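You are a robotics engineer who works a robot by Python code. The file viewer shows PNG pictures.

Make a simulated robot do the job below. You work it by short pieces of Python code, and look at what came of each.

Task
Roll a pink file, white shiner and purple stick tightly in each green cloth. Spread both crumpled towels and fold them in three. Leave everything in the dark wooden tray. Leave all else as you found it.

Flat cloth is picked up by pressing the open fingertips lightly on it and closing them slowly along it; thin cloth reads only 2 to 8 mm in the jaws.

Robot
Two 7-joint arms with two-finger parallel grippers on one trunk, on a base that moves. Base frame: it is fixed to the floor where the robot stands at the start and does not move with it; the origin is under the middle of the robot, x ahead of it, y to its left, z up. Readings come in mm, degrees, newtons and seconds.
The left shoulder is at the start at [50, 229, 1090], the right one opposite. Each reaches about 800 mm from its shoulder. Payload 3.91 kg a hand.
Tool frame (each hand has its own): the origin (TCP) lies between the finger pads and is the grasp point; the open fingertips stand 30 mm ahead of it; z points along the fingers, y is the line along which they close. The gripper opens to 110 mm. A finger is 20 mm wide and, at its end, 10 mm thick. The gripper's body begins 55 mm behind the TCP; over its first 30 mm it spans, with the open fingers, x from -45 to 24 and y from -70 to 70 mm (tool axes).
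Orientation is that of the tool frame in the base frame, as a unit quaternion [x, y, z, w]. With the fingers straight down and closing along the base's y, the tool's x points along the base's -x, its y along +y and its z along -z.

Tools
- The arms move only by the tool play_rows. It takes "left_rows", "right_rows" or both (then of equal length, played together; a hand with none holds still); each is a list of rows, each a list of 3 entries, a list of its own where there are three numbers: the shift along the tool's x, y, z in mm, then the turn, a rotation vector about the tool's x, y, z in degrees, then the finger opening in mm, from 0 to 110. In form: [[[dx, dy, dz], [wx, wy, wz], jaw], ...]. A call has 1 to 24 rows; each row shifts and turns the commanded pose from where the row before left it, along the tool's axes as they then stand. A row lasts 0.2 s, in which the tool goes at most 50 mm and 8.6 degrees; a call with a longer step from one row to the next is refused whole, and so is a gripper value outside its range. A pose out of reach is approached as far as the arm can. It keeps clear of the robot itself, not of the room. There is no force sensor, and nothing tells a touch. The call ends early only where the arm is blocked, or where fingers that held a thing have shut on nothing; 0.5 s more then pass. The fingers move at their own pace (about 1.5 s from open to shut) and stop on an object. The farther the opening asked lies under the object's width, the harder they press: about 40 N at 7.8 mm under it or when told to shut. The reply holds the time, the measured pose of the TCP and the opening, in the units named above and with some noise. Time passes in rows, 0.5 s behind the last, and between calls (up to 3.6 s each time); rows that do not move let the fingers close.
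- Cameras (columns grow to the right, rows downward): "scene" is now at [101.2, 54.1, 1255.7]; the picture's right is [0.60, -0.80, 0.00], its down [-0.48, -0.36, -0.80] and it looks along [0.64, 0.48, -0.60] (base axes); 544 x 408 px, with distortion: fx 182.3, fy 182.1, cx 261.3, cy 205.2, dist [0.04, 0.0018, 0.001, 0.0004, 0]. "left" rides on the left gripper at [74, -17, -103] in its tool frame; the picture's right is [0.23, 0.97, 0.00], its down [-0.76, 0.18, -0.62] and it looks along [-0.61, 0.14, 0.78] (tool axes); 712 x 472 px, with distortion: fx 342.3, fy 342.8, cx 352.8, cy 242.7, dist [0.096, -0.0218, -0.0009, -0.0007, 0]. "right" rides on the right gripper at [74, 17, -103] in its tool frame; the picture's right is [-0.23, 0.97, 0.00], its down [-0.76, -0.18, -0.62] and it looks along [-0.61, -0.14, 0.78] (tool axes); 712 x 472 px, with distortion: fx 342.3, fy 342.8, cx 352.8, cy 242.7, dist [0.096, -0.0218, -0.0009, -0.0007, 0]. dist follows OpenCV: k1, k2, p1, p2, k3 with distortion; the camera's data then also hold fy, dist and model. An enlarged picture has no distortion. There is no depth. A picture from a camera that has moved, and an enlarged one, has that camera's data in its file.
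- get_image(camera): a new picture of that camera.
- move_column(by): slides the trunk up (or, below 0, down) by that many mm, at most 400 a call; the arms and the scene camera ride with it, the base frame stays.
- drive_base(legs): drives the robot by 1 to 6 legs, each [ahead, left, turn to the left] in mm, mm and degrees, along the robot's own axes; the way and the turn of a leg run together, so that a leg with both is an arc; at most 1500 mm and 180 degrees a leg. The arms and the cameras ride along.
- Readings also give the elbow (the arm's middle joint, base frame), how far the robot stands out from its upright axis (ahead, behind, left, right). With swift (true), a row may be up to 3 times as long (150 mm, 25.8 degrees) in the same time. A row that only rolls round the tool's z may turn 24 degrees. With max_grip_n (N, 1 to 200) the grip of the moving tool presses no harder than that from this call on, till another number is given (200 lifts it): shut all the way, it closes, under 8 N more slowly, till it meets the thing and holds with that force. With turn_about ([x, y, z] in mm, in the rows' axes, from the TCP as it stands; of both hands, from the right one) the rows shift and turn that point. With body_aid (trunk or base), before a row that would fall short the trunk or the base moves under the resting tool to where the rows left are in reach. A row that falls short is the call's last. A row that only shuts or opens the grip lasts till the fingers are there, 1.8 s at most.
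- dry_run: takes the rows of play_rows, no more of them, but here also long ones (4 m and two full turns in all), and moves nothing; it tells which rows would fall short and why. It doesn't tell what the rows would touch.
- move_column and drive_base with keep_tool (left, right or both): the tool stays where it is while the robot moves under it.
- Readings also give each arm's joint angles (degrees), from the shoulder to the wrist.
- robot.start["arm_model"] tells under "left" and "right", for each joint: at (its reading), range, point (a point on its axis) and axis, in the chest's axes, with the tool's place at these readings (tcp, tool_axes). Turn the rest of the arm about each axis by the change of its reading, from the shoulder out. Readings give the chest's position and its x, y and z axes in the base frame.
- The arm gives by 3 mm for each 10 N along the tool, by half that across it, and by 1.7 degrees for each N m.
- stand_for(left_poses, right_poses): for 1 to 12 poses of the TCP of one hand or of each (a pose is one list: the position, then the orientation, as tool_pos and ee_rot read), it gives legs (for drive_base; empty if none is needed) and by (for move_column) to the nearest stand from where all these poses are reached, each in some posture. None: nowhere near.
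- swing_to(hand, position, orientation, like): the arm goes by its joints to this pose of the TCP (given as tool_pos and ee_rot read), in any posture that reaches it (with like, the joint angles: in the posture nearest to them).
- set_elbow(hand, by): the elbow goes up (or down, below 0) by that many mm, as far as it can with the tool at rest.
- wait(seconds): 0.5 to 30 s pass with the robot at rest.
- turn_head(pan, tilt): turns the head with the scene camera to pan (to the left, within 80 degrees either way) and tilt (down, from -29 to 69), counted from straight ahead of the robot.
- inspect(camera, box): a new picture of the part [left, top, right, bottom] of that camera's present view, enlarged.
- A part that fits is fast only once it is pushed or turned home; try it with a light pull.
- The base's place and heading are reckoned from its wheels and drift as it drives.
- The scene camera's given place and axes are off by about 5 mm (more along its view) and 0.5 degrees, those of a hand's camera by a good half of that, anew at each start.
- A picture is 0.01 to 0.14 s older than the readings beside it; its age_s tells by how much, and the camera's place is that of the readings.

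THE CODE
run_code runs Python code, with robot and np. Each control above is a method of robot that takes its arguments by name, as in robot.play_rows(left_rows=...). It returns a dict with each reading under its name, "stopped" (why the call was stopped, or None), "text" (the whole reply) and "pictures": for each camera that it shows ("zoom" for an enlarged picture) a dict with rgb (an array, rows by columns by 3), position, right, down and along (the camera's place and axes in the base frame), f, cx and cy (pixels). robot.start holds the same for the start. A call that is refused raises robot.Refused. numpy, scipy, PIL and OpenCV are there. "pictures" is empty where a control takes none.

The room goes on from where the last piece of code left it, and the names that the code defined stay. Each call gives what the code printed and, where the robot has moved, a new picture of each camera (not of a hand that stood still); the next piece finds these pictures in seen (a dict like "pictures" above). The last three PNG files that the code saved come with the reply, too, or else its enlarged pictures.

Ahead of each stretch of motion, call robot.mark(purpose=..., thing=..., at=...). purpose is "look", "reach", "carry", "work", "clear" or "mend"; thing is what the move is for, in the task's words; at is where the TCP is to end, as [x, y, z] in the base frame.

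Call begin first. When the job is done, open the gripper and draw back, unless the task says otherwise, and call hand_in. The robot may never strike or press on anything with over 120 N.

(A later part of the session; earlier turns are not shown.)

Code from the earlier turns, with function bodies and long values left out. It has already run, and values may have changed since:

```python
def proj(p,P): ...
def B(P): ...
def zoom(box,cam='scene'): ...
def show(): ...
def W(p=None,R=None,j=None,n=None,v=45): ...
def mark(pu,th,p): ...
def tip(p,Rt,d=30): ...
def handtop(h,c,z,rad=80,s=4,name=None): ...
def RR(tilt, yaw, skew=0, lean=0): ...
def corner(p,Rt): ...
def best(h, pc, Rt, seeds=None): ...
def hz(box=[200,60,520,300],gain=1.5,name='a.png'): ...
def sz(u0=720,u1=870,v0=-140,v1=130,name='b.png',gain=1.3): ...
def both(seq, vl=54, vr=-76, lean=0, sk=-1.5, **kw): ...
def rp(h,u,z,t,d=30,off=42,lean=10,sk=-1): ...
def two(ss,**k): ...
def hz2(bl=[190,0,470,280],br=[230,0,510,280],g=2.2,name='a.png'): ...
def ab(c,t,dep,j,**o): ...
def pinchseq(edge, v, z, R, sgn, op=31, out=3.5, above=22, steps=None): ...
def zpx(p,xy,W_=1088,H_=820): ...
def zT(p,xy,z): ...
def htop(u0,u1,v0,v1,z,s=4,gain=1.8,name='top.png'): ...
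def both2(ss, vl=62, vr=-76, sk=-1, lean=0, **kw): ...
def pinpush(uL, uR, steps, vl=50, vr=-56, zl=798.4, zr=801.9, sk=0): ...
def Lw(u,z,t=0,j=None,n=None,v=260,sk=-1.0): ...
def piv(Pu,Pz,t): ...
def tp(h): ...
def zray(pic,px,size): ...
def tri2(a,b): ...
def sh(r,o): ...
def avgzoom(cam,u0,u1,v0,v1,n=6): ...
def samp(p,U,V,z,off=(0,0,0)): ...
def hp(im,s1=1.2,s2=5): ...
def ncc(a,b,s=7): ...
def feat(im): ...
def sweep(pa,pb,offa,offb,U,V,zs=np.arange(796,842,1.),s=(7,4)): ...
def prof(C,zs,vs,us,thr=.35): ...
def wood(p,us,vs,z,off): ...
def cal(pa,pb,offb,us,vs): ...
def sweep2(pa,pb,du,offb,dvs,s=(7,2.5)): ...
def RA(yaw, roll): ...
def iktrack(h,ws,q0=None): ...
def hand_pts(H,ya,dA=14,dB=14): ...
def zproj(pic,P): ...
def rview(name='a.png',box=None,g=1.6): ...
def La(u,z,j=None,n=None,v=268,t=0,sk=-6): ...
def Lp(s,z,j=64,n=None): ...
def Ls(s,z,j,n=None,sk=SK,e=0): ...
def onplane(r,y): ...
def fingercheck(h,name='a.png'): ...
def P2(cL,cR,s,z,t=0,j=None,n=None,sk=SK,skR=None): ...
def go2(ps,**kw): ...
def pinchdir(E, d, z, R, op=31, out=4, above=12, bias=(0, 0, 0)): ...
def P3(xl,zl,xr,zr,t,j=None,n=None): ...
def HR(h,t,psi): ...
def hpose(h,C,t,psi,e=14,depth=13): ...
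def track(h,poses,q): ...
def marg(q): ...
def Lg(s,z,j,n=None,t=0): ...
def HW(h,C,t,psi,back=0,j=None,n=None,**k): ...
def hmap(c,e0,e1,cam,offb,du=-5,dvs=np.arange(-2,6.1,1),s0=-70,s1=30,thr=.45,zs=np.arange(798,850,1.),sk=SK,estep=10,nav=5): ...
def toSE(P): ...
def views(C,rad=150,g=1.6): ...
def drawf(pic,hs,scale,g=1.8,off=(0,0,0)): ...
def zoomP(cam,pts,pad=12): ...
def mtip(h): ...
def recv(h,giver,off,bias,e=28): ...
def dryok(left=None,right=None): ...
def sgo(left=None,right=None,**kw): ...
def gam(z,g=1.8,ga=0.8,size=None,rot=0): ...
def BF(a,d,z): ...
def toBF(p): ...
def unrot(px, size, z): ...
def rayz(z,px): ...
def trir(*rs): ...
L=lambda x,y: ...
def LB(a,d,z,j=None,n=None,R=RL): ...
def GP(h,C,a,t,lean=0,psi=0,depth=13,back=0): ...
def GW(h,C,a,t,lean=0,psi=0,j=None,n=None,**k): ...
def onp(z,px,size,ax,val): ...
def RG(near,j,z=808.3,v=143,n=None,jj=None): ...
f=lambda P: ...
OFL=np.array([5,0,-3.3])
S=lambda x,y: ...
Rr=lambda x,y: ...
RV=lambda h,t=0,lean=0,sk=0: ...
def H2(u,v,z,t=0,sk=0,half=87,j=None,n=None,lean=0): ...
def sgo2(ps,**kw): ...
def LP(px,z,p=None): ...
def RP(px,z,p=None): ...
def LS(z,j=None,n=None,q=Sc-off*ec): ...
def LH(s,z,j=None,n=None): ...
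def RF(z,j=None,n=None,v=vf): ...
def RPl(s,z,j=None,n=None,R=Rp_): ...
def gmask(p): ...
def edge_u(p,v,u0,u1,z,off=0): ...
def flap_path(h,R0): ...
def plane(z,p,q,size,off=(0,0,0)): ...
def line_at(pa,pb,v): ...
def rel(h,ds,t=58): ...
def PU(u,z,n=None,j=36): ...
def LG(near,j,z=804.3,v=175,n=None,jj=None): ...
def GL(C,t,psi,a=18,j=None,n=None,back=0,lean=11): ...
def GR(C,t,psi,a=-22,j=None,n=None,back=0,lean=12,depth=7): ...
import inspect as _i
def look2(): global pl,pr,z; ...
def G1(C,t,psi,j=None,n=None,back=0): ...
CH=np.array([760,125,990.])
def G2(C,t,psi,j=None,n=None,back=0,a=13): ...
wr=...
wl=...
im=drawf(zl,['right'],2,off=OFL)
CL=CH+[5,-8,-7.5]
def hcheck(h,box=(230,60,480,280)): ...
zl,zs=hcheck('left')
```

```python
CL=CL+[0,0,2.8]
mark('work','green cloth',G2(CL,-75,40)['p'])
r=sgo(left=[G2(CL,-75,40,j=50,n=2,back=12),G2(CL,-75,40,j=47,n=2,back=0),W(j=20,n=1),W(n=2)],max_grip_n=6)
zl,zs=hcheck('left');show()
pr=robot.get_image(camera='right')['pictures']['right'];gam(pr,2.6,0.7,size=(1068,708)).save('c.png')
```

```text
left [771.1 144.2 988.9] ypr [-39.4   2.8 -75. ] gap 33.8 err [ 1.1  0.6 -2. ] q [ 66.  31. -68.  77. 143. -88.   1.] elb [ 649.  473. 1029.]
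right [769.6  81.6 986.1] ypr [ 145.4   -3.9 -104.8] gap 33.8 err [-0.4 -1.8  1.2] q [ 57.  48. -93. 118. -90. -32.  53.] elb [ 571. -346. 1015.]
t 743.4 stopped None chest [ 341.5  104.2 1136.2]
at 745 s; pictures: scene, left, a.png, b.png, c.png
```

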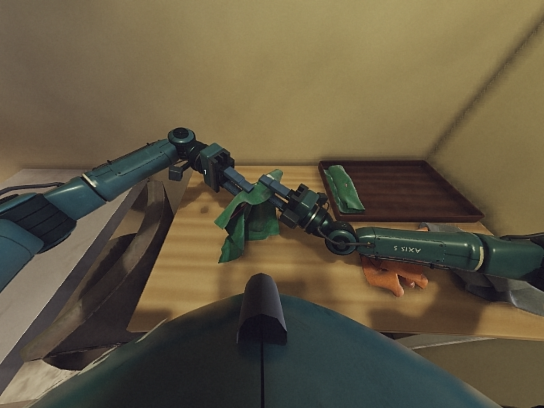

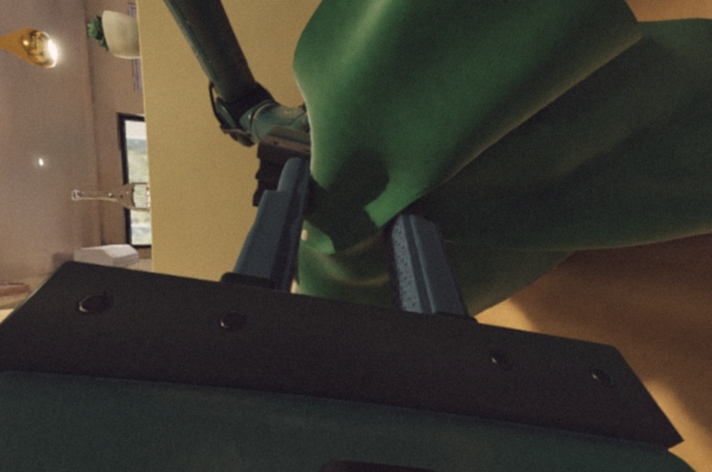

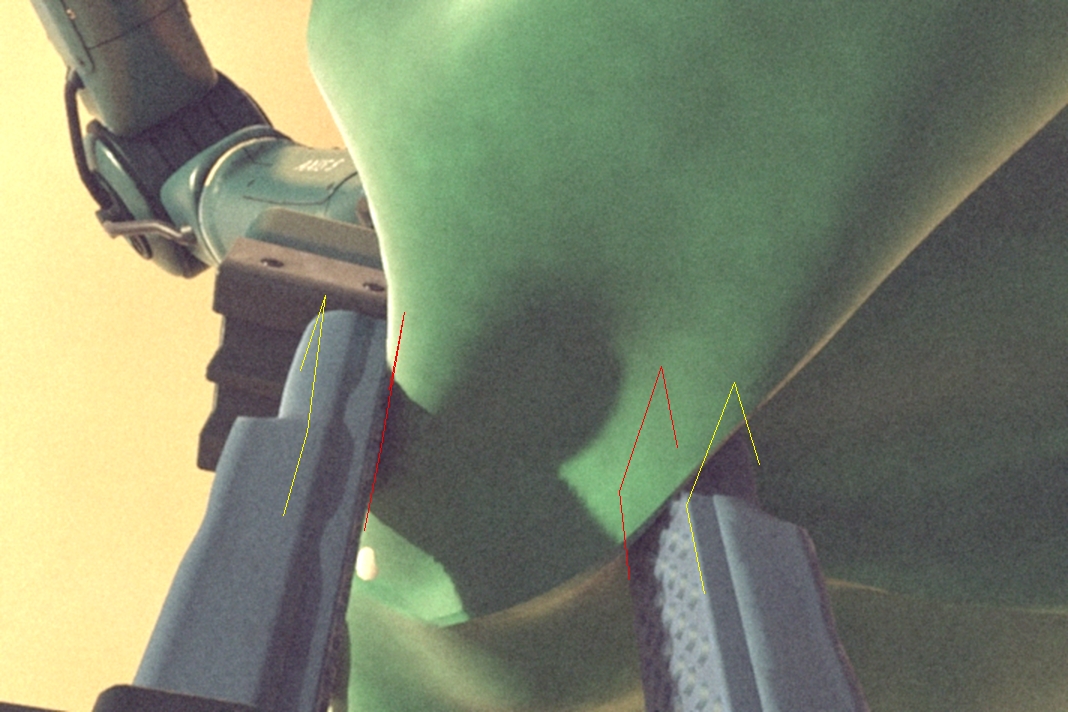

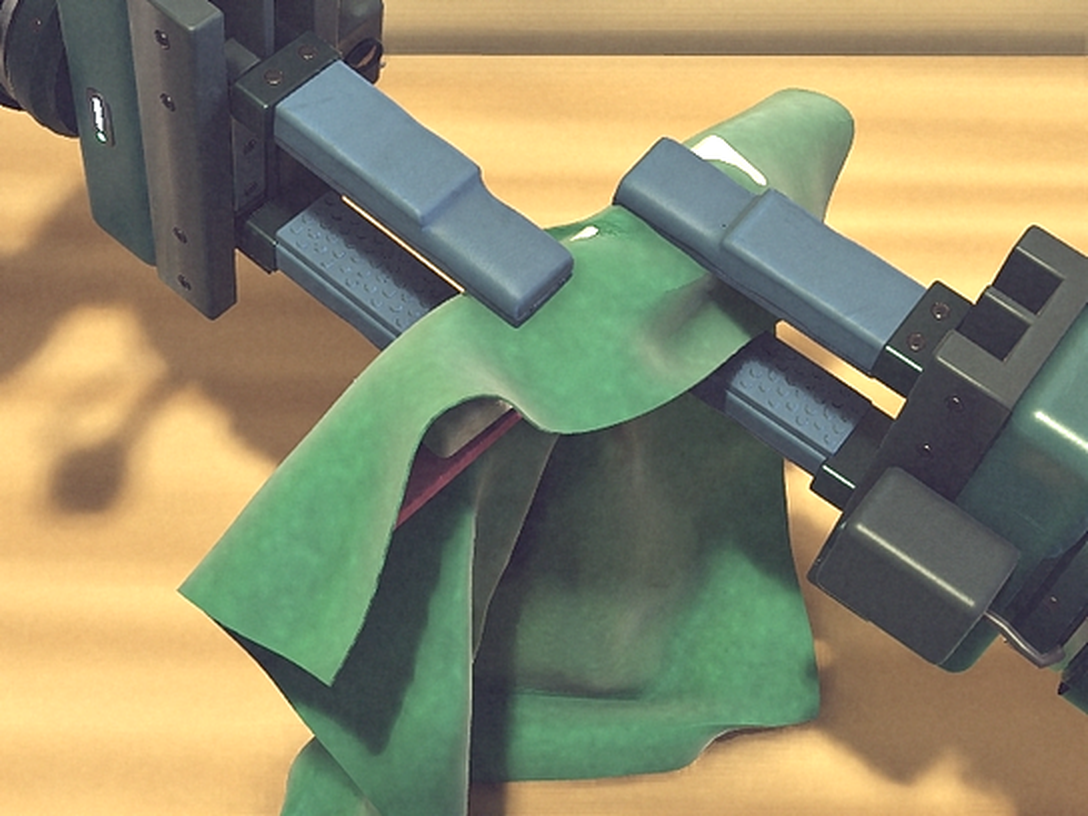

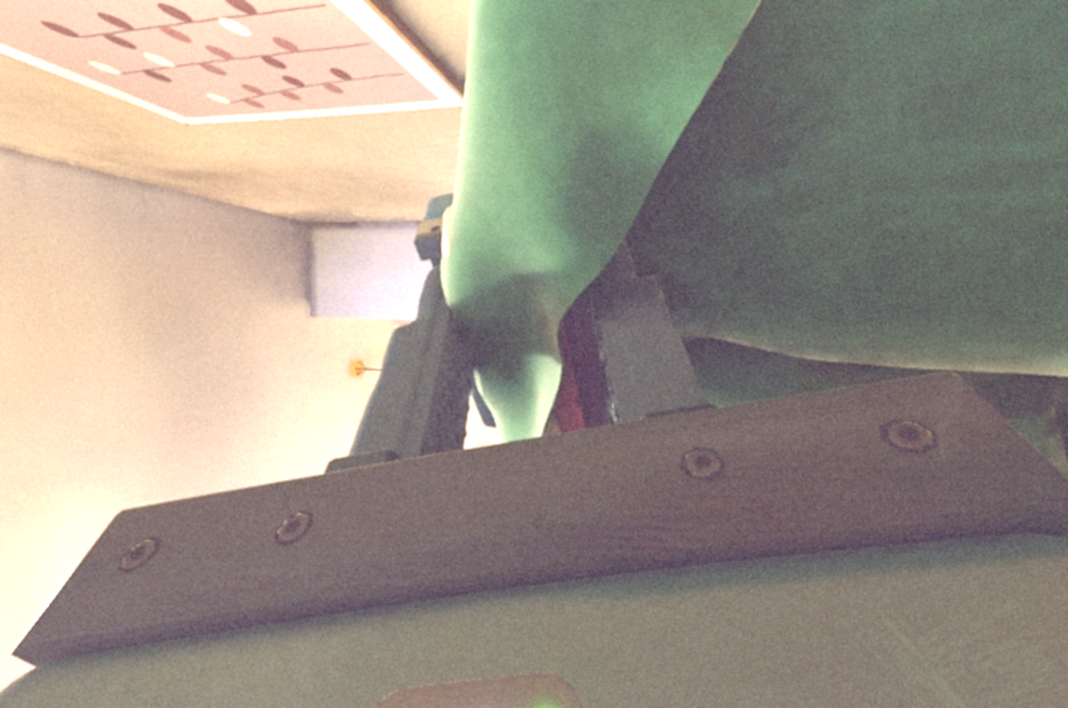

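```python
mark('clear','green cloth',G1(CH,105,40,back=70)['p'])
r=sgo(right=[G1(CH,105,40,j=46,n=1),W(n=2),G1(CH,105,40,j=46,n=2,back=25),G1(CH+[0,-15,0],102,40,j=50,n=2,back=65)])
def FR(tipp,t,psi,lean=12,j=None,n=None,h='right'):
    R=RV(h,t,lean,psi);return W(tip(tipp,R),R,j,n=n)
wl=[G2([765,120,1000],-55,33,n=3),G2([760,125,1015],-25,20,n=4),G2([760,125,1020],5,3,n=4)]
wr=[FR([745,-10,965],85,32,j=52,n=3),FR([770,-75,965],55,22,j=52,n=4),FR([790,-95,965],20,5,j=52,n=4)]
mark('work','green cloth',wl[-1]['p'])
r=sgo(left=wl,right=wr)
show();z=views([760,125,970],rad=170)
```

```text
left [ 758.1  142.1 1040.7] ypr [-88.   11.2   4.9] gap 33.8 err [ 0.9 -0.  -0.8] q [ 94.  29. -78. 108.  95. -90.  -7.] elb [ 674.  464. 1162.]
right [ 780.5 -103.5  993.5] ypr [ 99.1  11.2 -20.6] gap 52.8 err [-0.1 -1.4  0.9] q [ 114.   61. -111.  121.   90.  -62.  -37.] elb [ 542. -388. 1197.]
t 749.8 stopped None chest [ 341.4  104.2 1136.2]
at 751 s; pictures: scene, right, left, b.png, a.png
```

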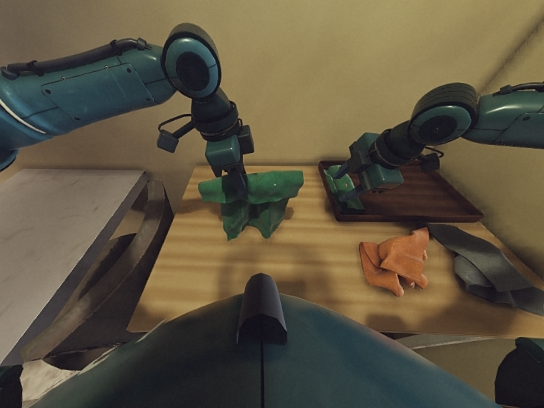

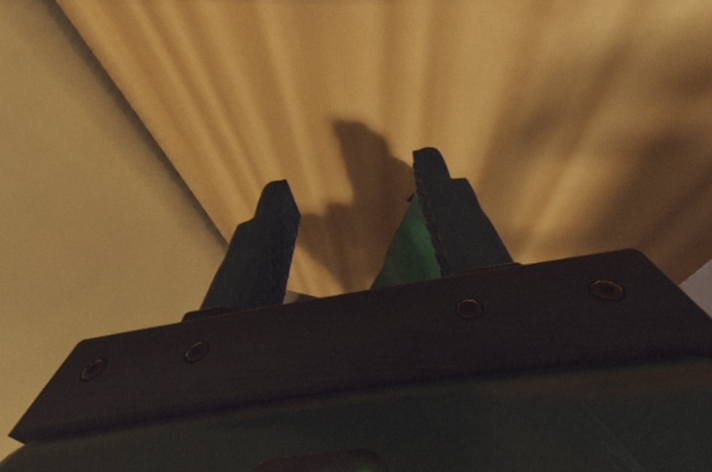

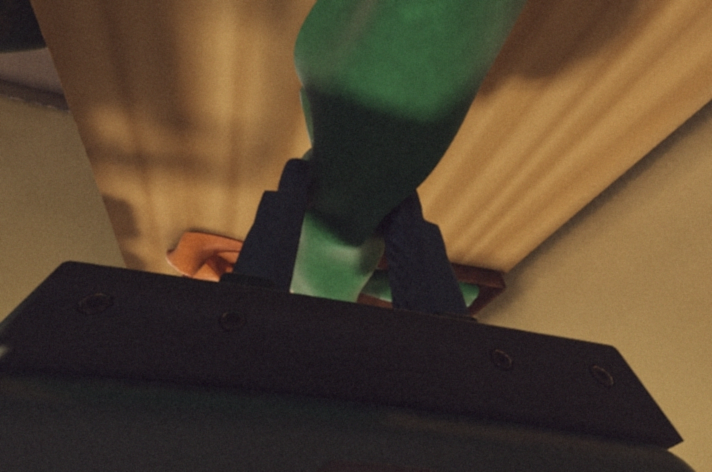

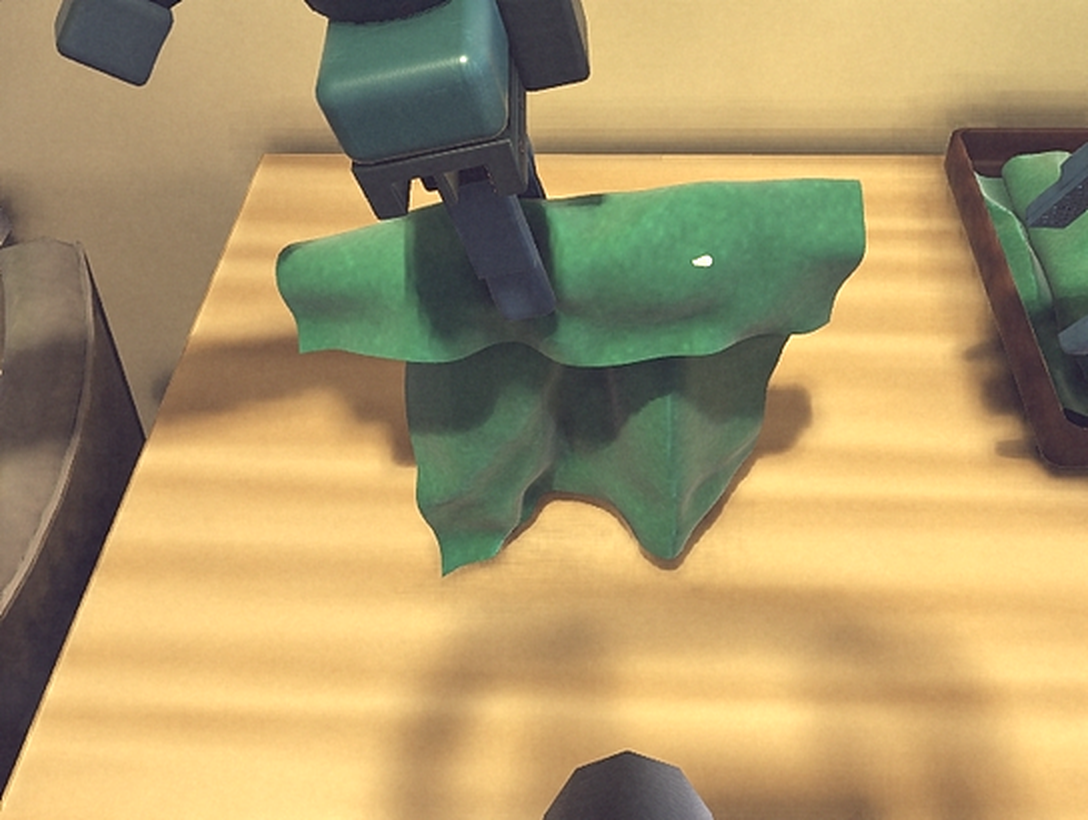

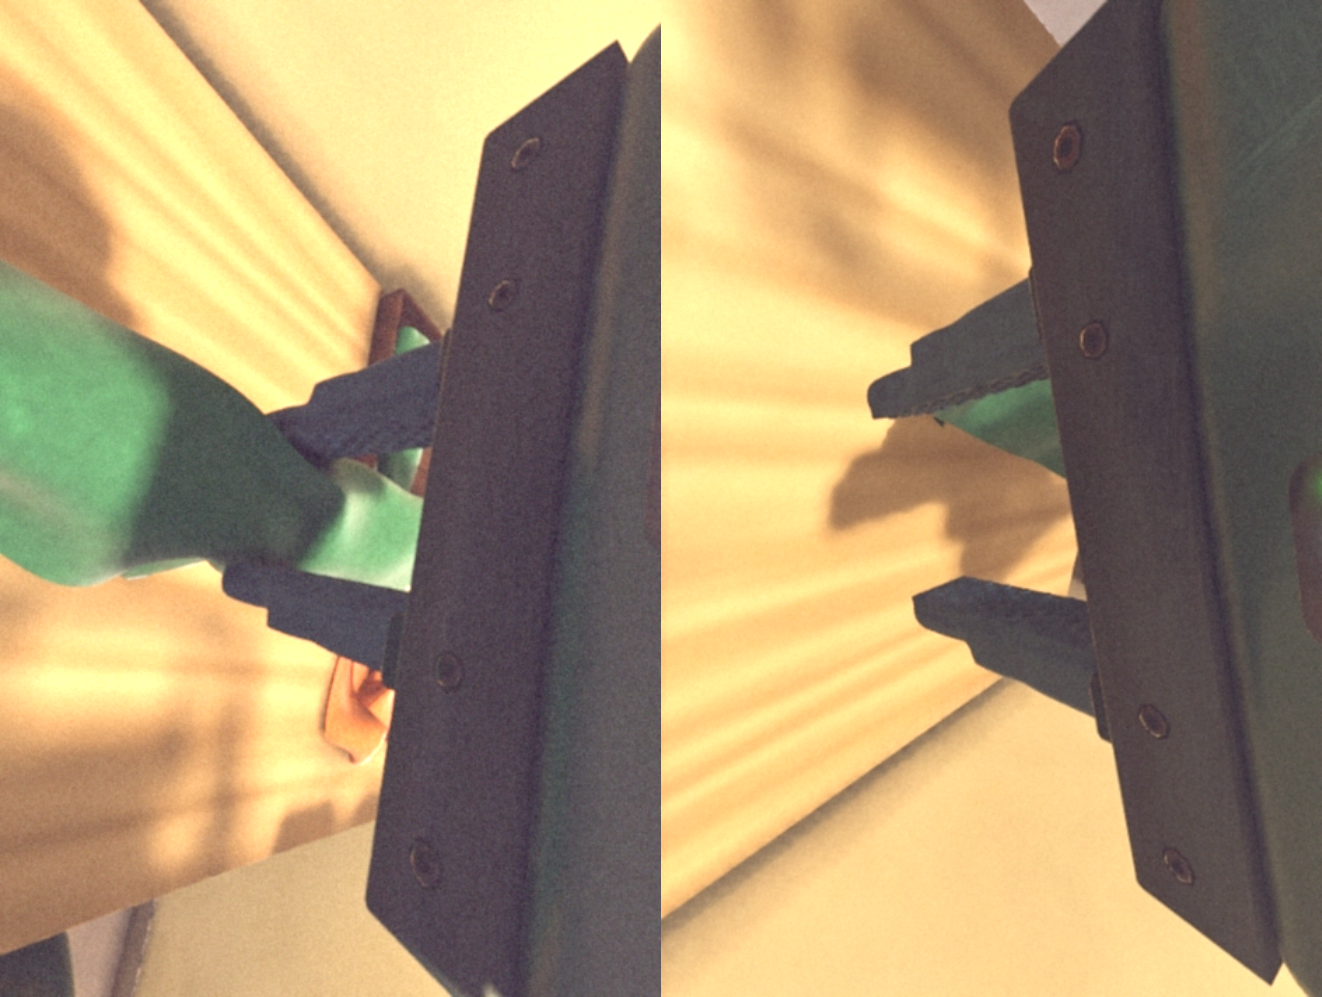

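```python
def G3(C,t,psi,j=None,n=None,back=0,a=-27): return GW('right',C,a,t,12,psi,j=j,n=n,depth=12,back=back)
CH2=np.array([760,85,1000.])
wl=[G2([762,112,1015],40,-10,n=4),G2([762,98,1008],75,-25,n=4),G2(CH2,105,-40,n=4)]
CR=CH2-[5,-8,-4]
wr=[FR([815,-75,985],-15,-20,j=52,n=4),FR([825,-35,1015],-50,-36,j=52,n=4),G3(CR,-75,-40,j=52,n=4,back=90)]
print(dryok(wl+[W(n=3)],wr+[G3(CR,-75,-40,j=52,n=3)]))
mark('work','green cloth',wl[-1]['p'])
r=sgo(left=wl,right=wr)
show();z=views([760,85,970],rad=170)
```

```text
True
left [755.8 111.8 993. ] ypr [-140.5   -3.1  104.7] gap 33.8 err [ 0.7  0.2 -1.4] q [ 55.  47. -93. 124. -75. -38.  34.] elb [ 581.  543. 1006.]
right [ 801.1  -12.  1032.7] ypr [38.6  3.2 75.1] gap 52.8 err [-0.3 -1.6  1.4] q [ 78.  36. -78.  68. 154. -97.  -5.] elb [ 644. -293. 1084.]
t 758.1 stopped None chest [ 341.5  104.2 1136.2]
at 759 s; pictures: scene, right, left, b.png, a.png
```

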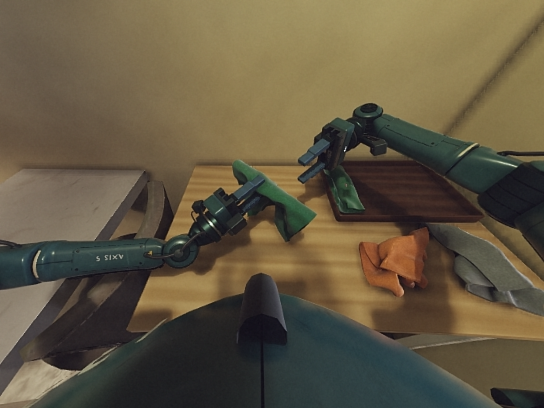

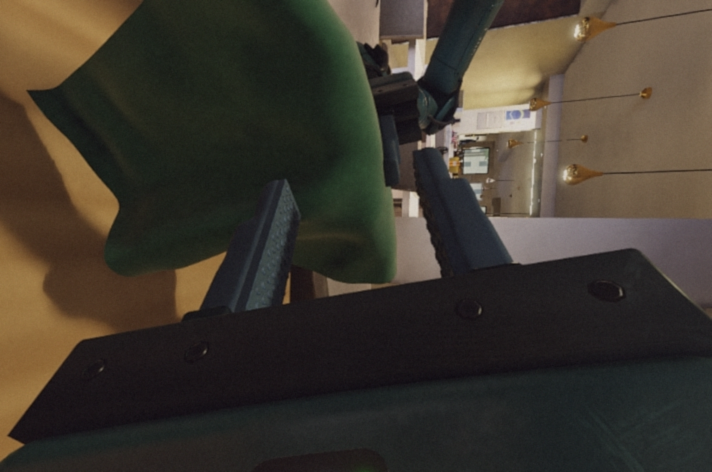

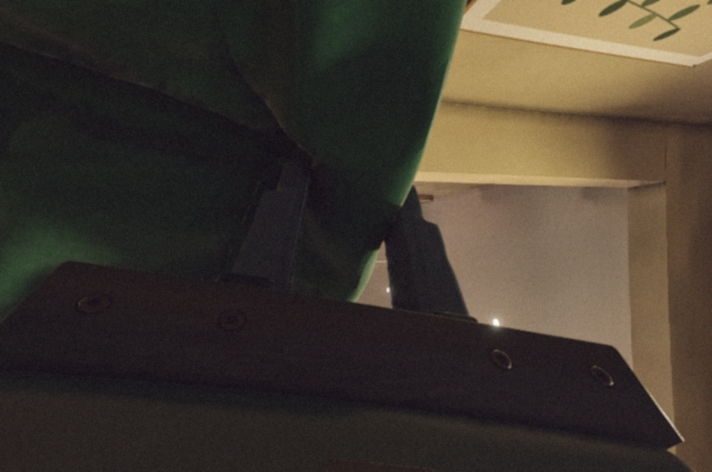

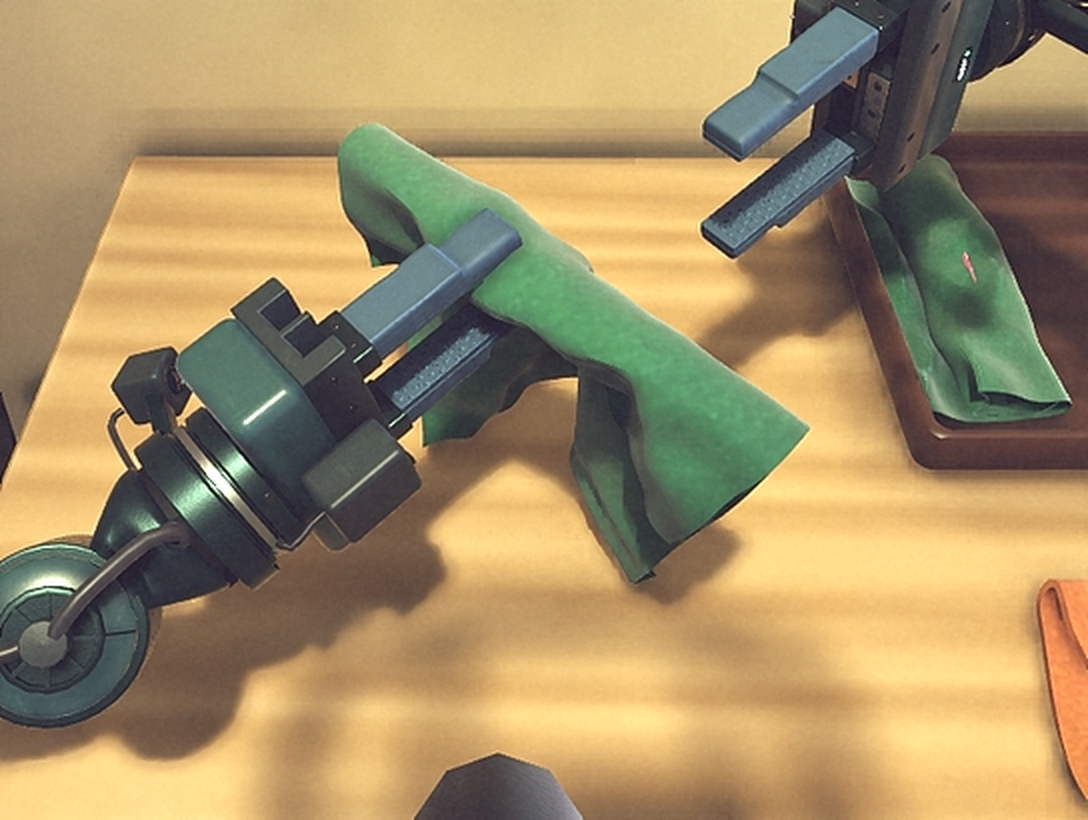

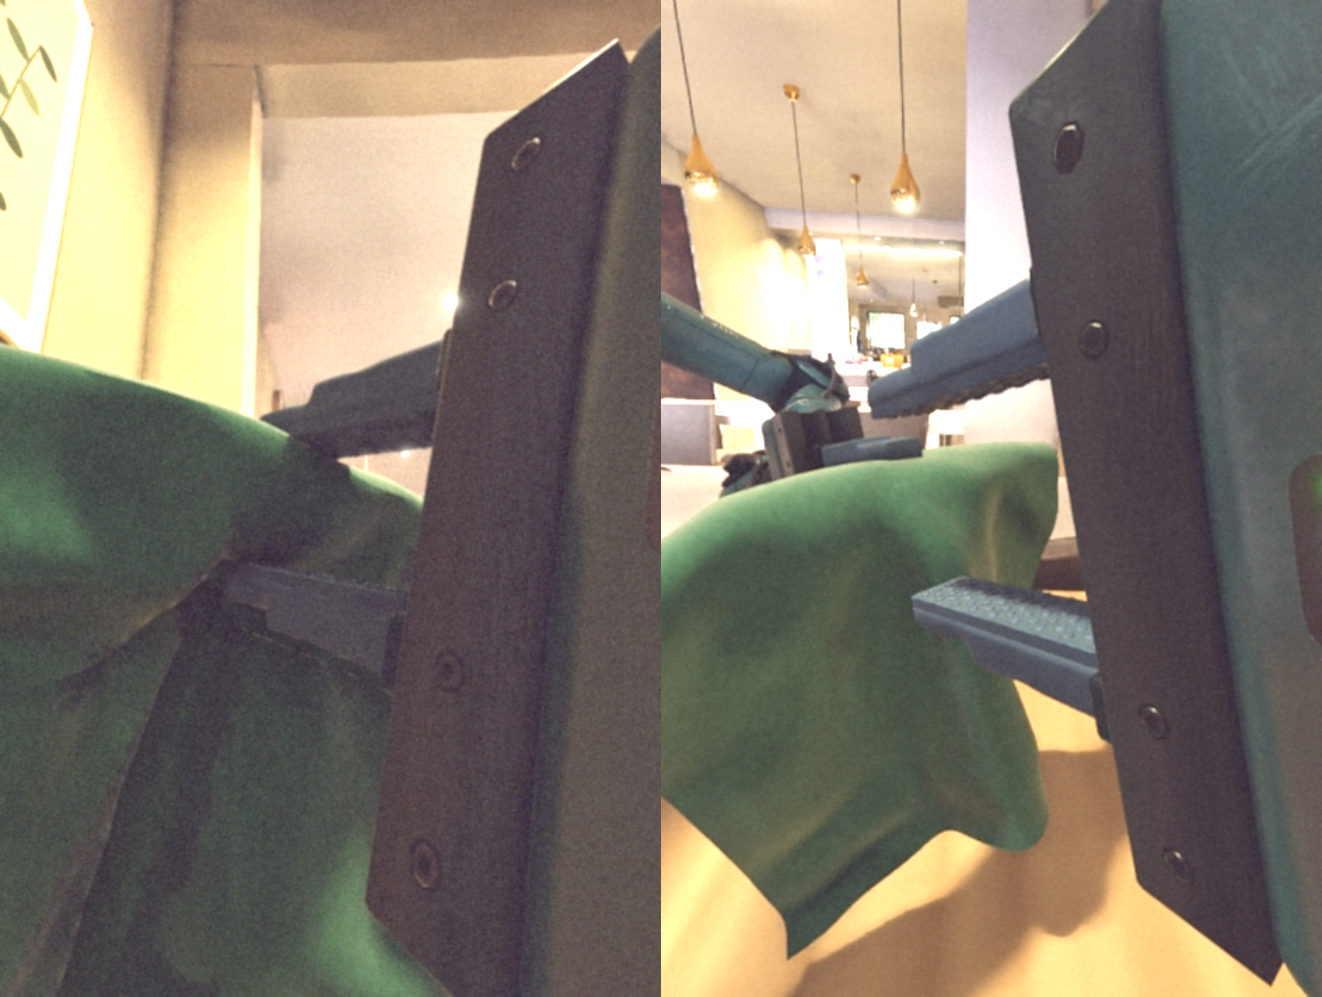

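```python
mark('reach','green cloth',G3(CR,-75,-40)['p'])
r=sgo(right=[G3(CR,-75,-40,j=54,n=3,back=42)])
zl,zs=hcheck('right');show()
drawf(zs,['left','right'],2).save('c.png')
```

```text
left [755.8 111.9 993.2] ypr [-140.4   -2.9  104.7] gap 33.8 err [ 0.7  0.4 -1.2] q [ 55.  47. -93. 124. -74. -38.  34.] elb [ 581.  544. 1005.]
right [ 771.9   25.1 1020.8] ypr [38.6  3.3 75. ] gap 52.8 err [-1.2 -1.2  1.6] q [ 71.  35. -71.  78. 148. -90.   1.] elb [ 638. -292. 1054.]
t 759.9 stopped None chest [ 341.3  104.3 1135. ]
at 761 s; pictures: scene, right, a.png, b.png, c.png
```

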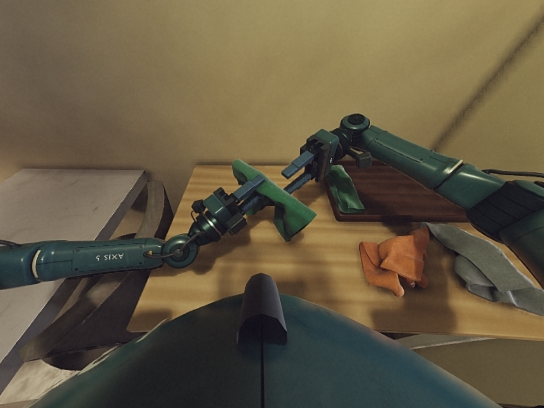

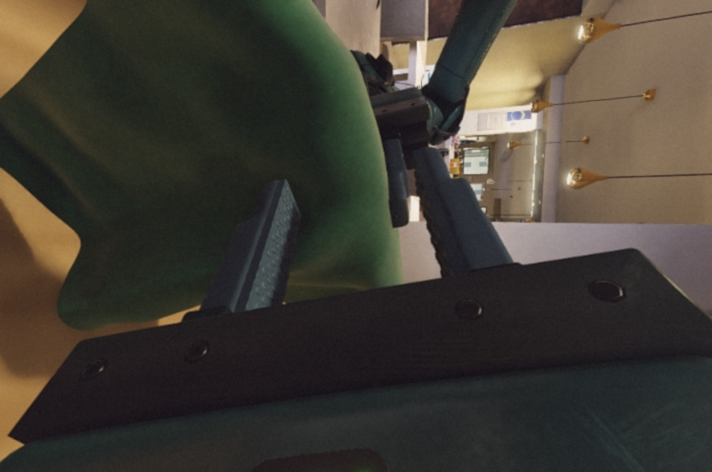

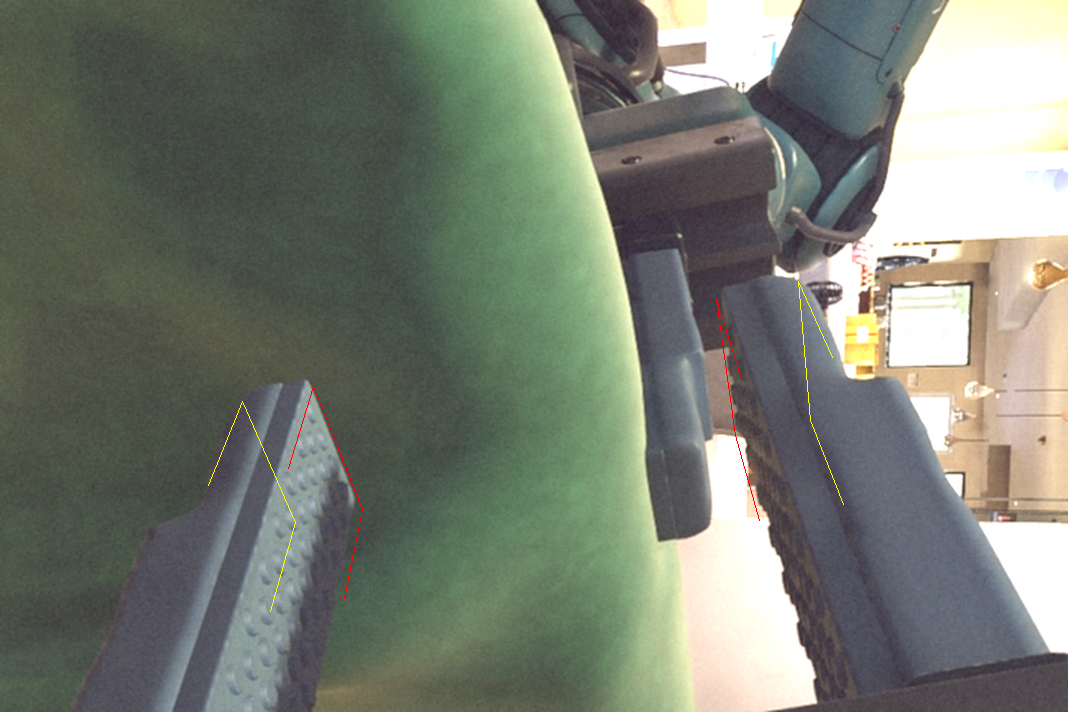

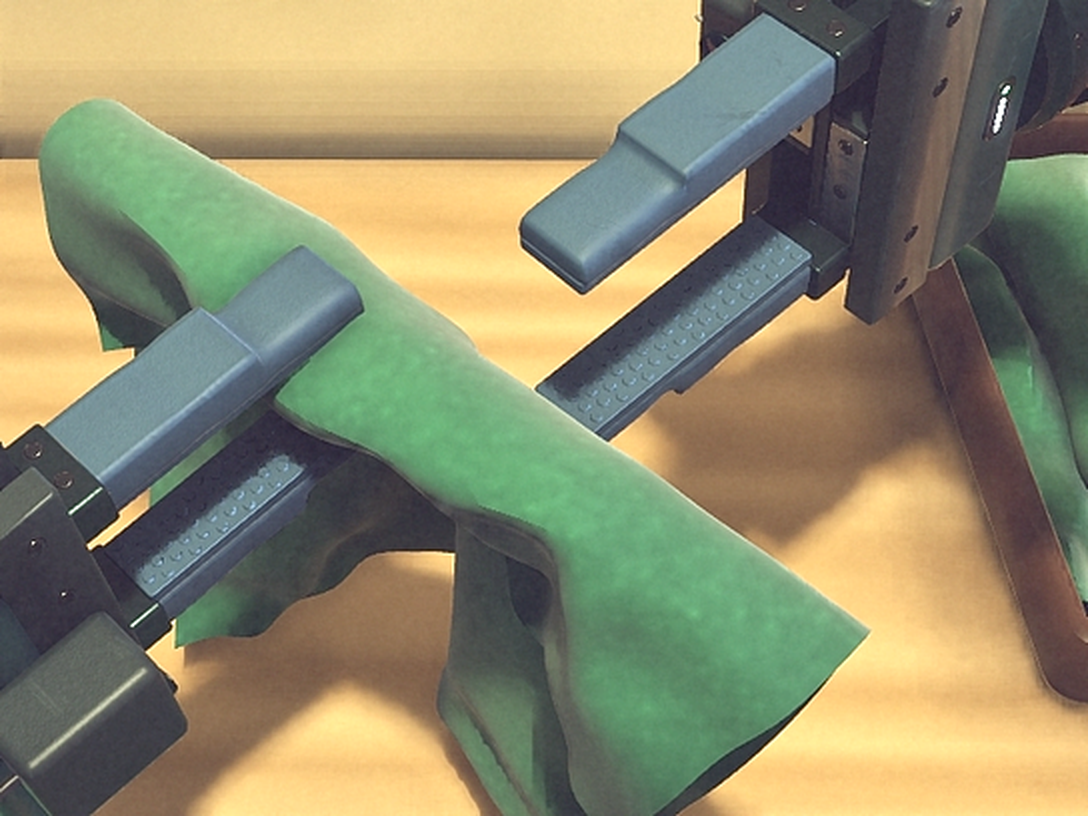

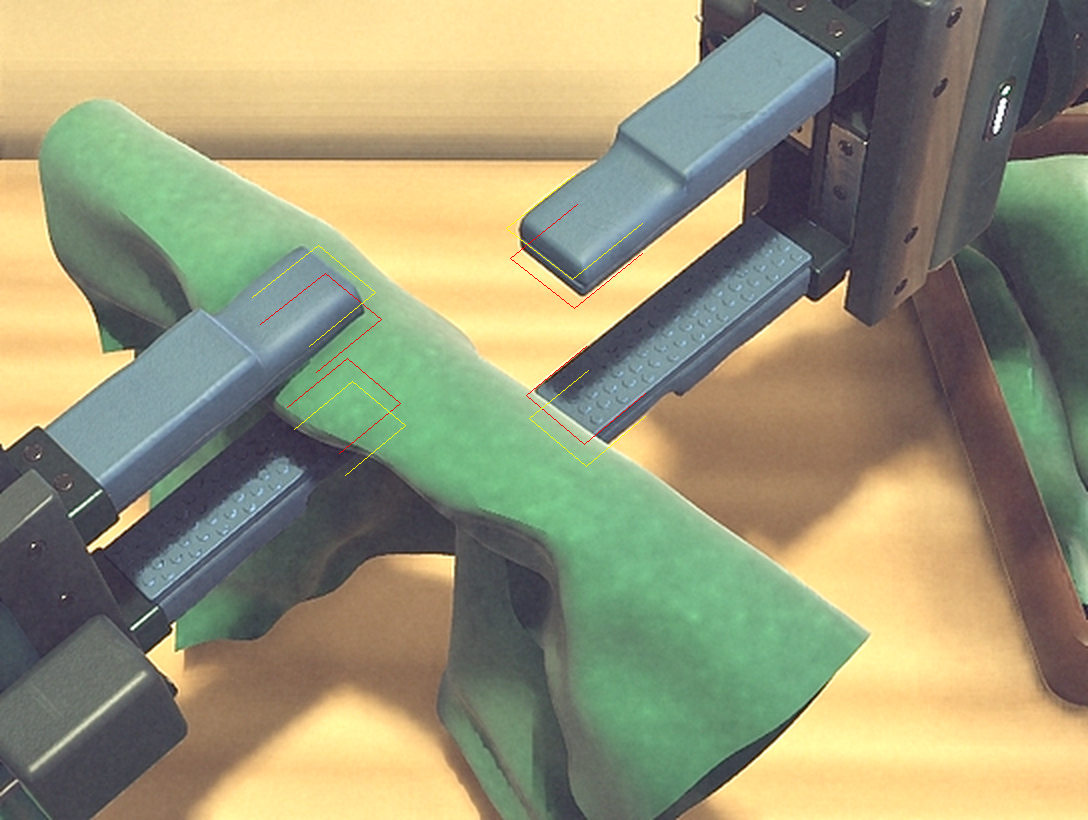

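```python
def G3(C,t,psi,j=None,n=None,back=0,a=-27): return GW('right',C,a,t,12,psi,j=j,n=n,depth=14.5,back=back)
mark('work','green cloth',G3(CR,-75,-40)['p'])
r=sgo(right=[G3(CR,-75,-40,j=53,n=2,back=22),G3(CR,-75,-40,j=51,n=2,back=8),G3(CR,-75,-40,j=47,n=2,back=0),W(j=20,n=1),W(n=2)],max_grip_n=6)
zl,zs=hcheck('right');show()
pl=robot.get_image(camera='left')['pictures']['left'];gam(pl,2.8,0.7,size=(1068,708)).save('c.png')
```

```text
left [756.3 112.3 994.8] ypr [-140.3   -2.8  105.1] gap 33.8 err [1.2 0.7 0.4] q [ 55.  47. -93. 124. -75. -39.  34.] elb [ 581.  544. 1005.]
right [ 746.4   58.4 1008.8] ypr [38.6  3.1 74.8] gap 34.3 err [-0.4 -2.   0.9] q [ 68.  34. -71.  85. 146. -83.   3.] elb [ 637. -288. 1043.]
t 764.6 stopped None chest [ 341.3  104.3 1135. ]
at 766 s; pictures: scene, right, a.png, b.png, c.png
```

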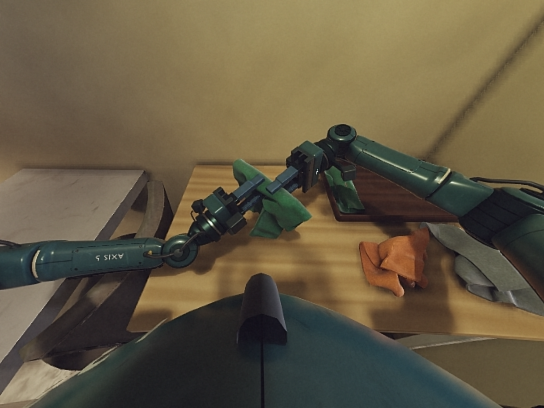

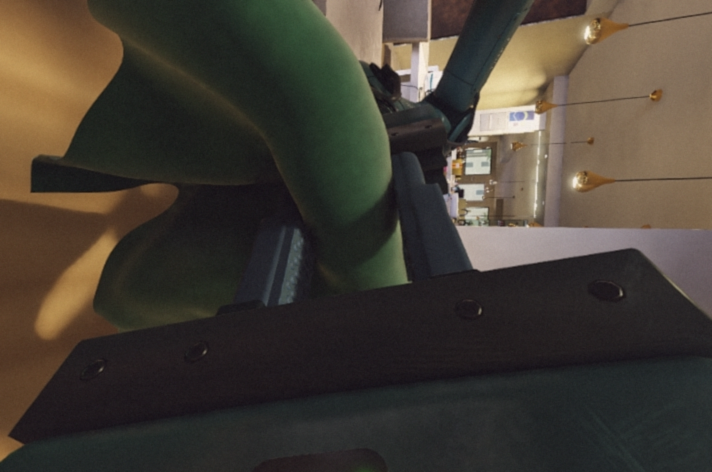

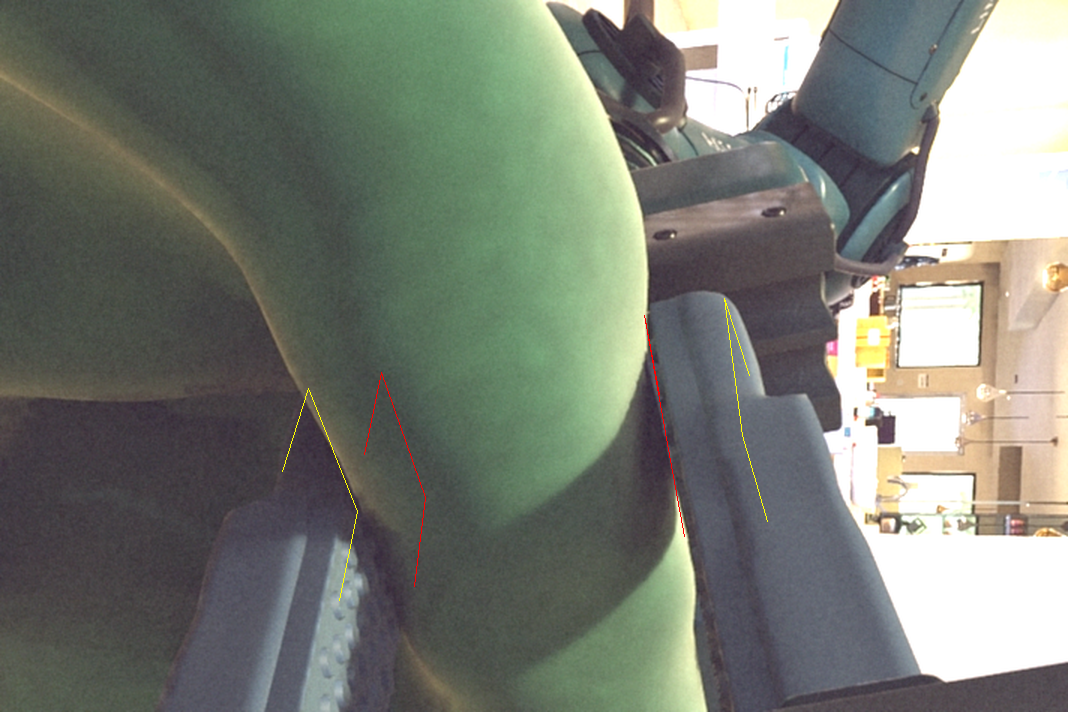

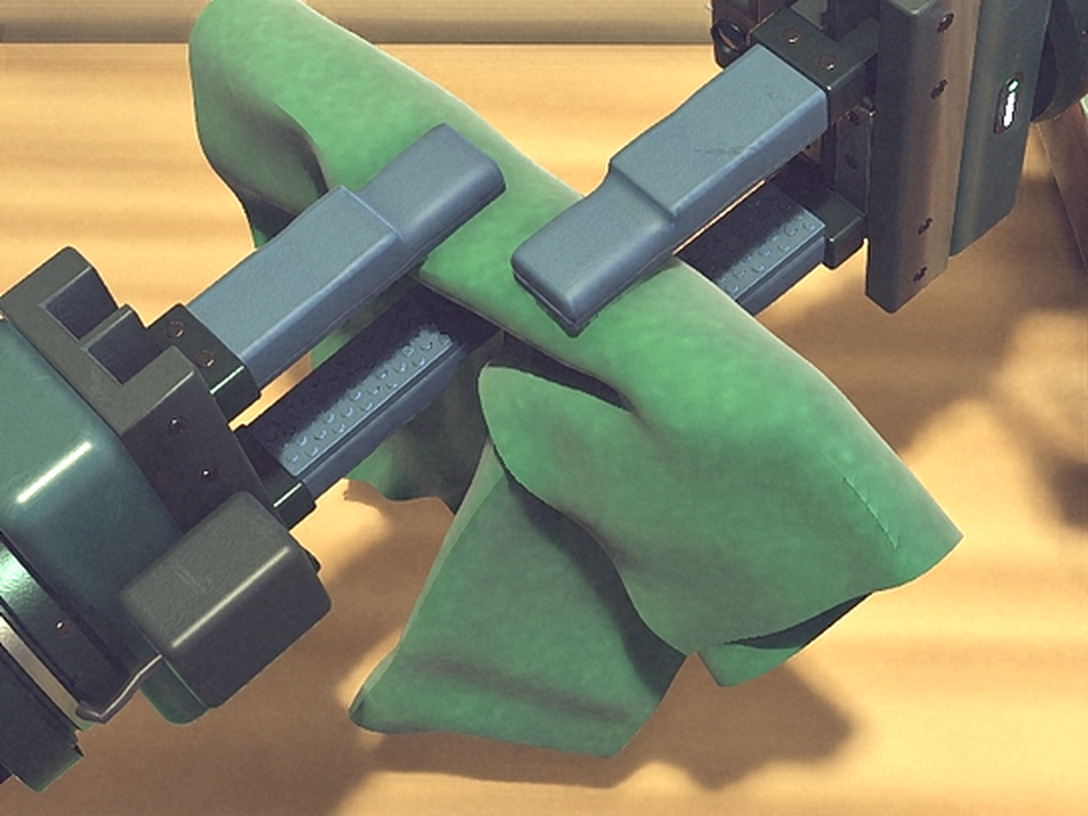

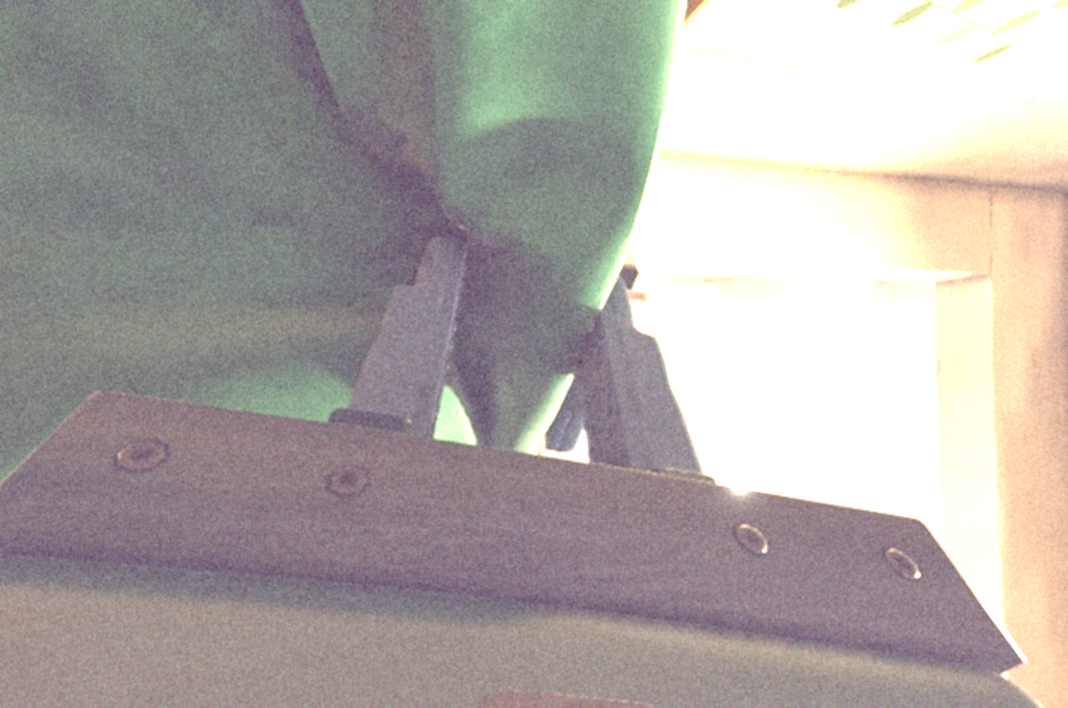

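```python
mark('clear','green cloth',G2(CH2,105,-40,back=65)['p'])
r=sgo(left=[G2(CH2,105,-40,j=46,n=1),W(n=2),G2(CH2,105,-40,j=46,n=2,back=25),G2(CH2+[0,15,0],102,-40,j=50,n=2,back=65)])
wr=[G3([757,92,1006],-55,-33,n=3),G3([757,90,1008],-25,-20,n=4),G3([757,90,1008],5,-3,n=4)]
wl=[FR([745,220,975],85,-32,11,j=52,n=3,h='left'),FR([770,285,975],55,-22,11,j=52,n=4,h='left'),FR([790,305,975],20,-5,11,j=52,n=4,h='left')]
mark('work','green cloth',wr[-1]['p'])
r=sgo(left=wl,right=wr)
show();z=views([760,90,970],rad=170)
```

```text
left [ 781.2  311.6 1002. ] ypr [-98.7  10.3  20.4] gap 53.0 err [ 0.7 -0.  -0.7] q [ 106.   64. -101.  122.   88.  -69.  -36.] elb [ 548.  599. 1177.]
right [ 753.6   58.6 1023.9] ypr [88.2 11.8 -5.2] gap 33.3 err [-0.5 -1.3  0.8] q [ 95.  30. -82. 110.  94. -86.  -8.] elb [ 664. -267. 1161.]
t 771.6 stopped None chest [ 341.5  104.  1135.9]
at 772 s; pictures: scene, right, left, b.png, a.png
```

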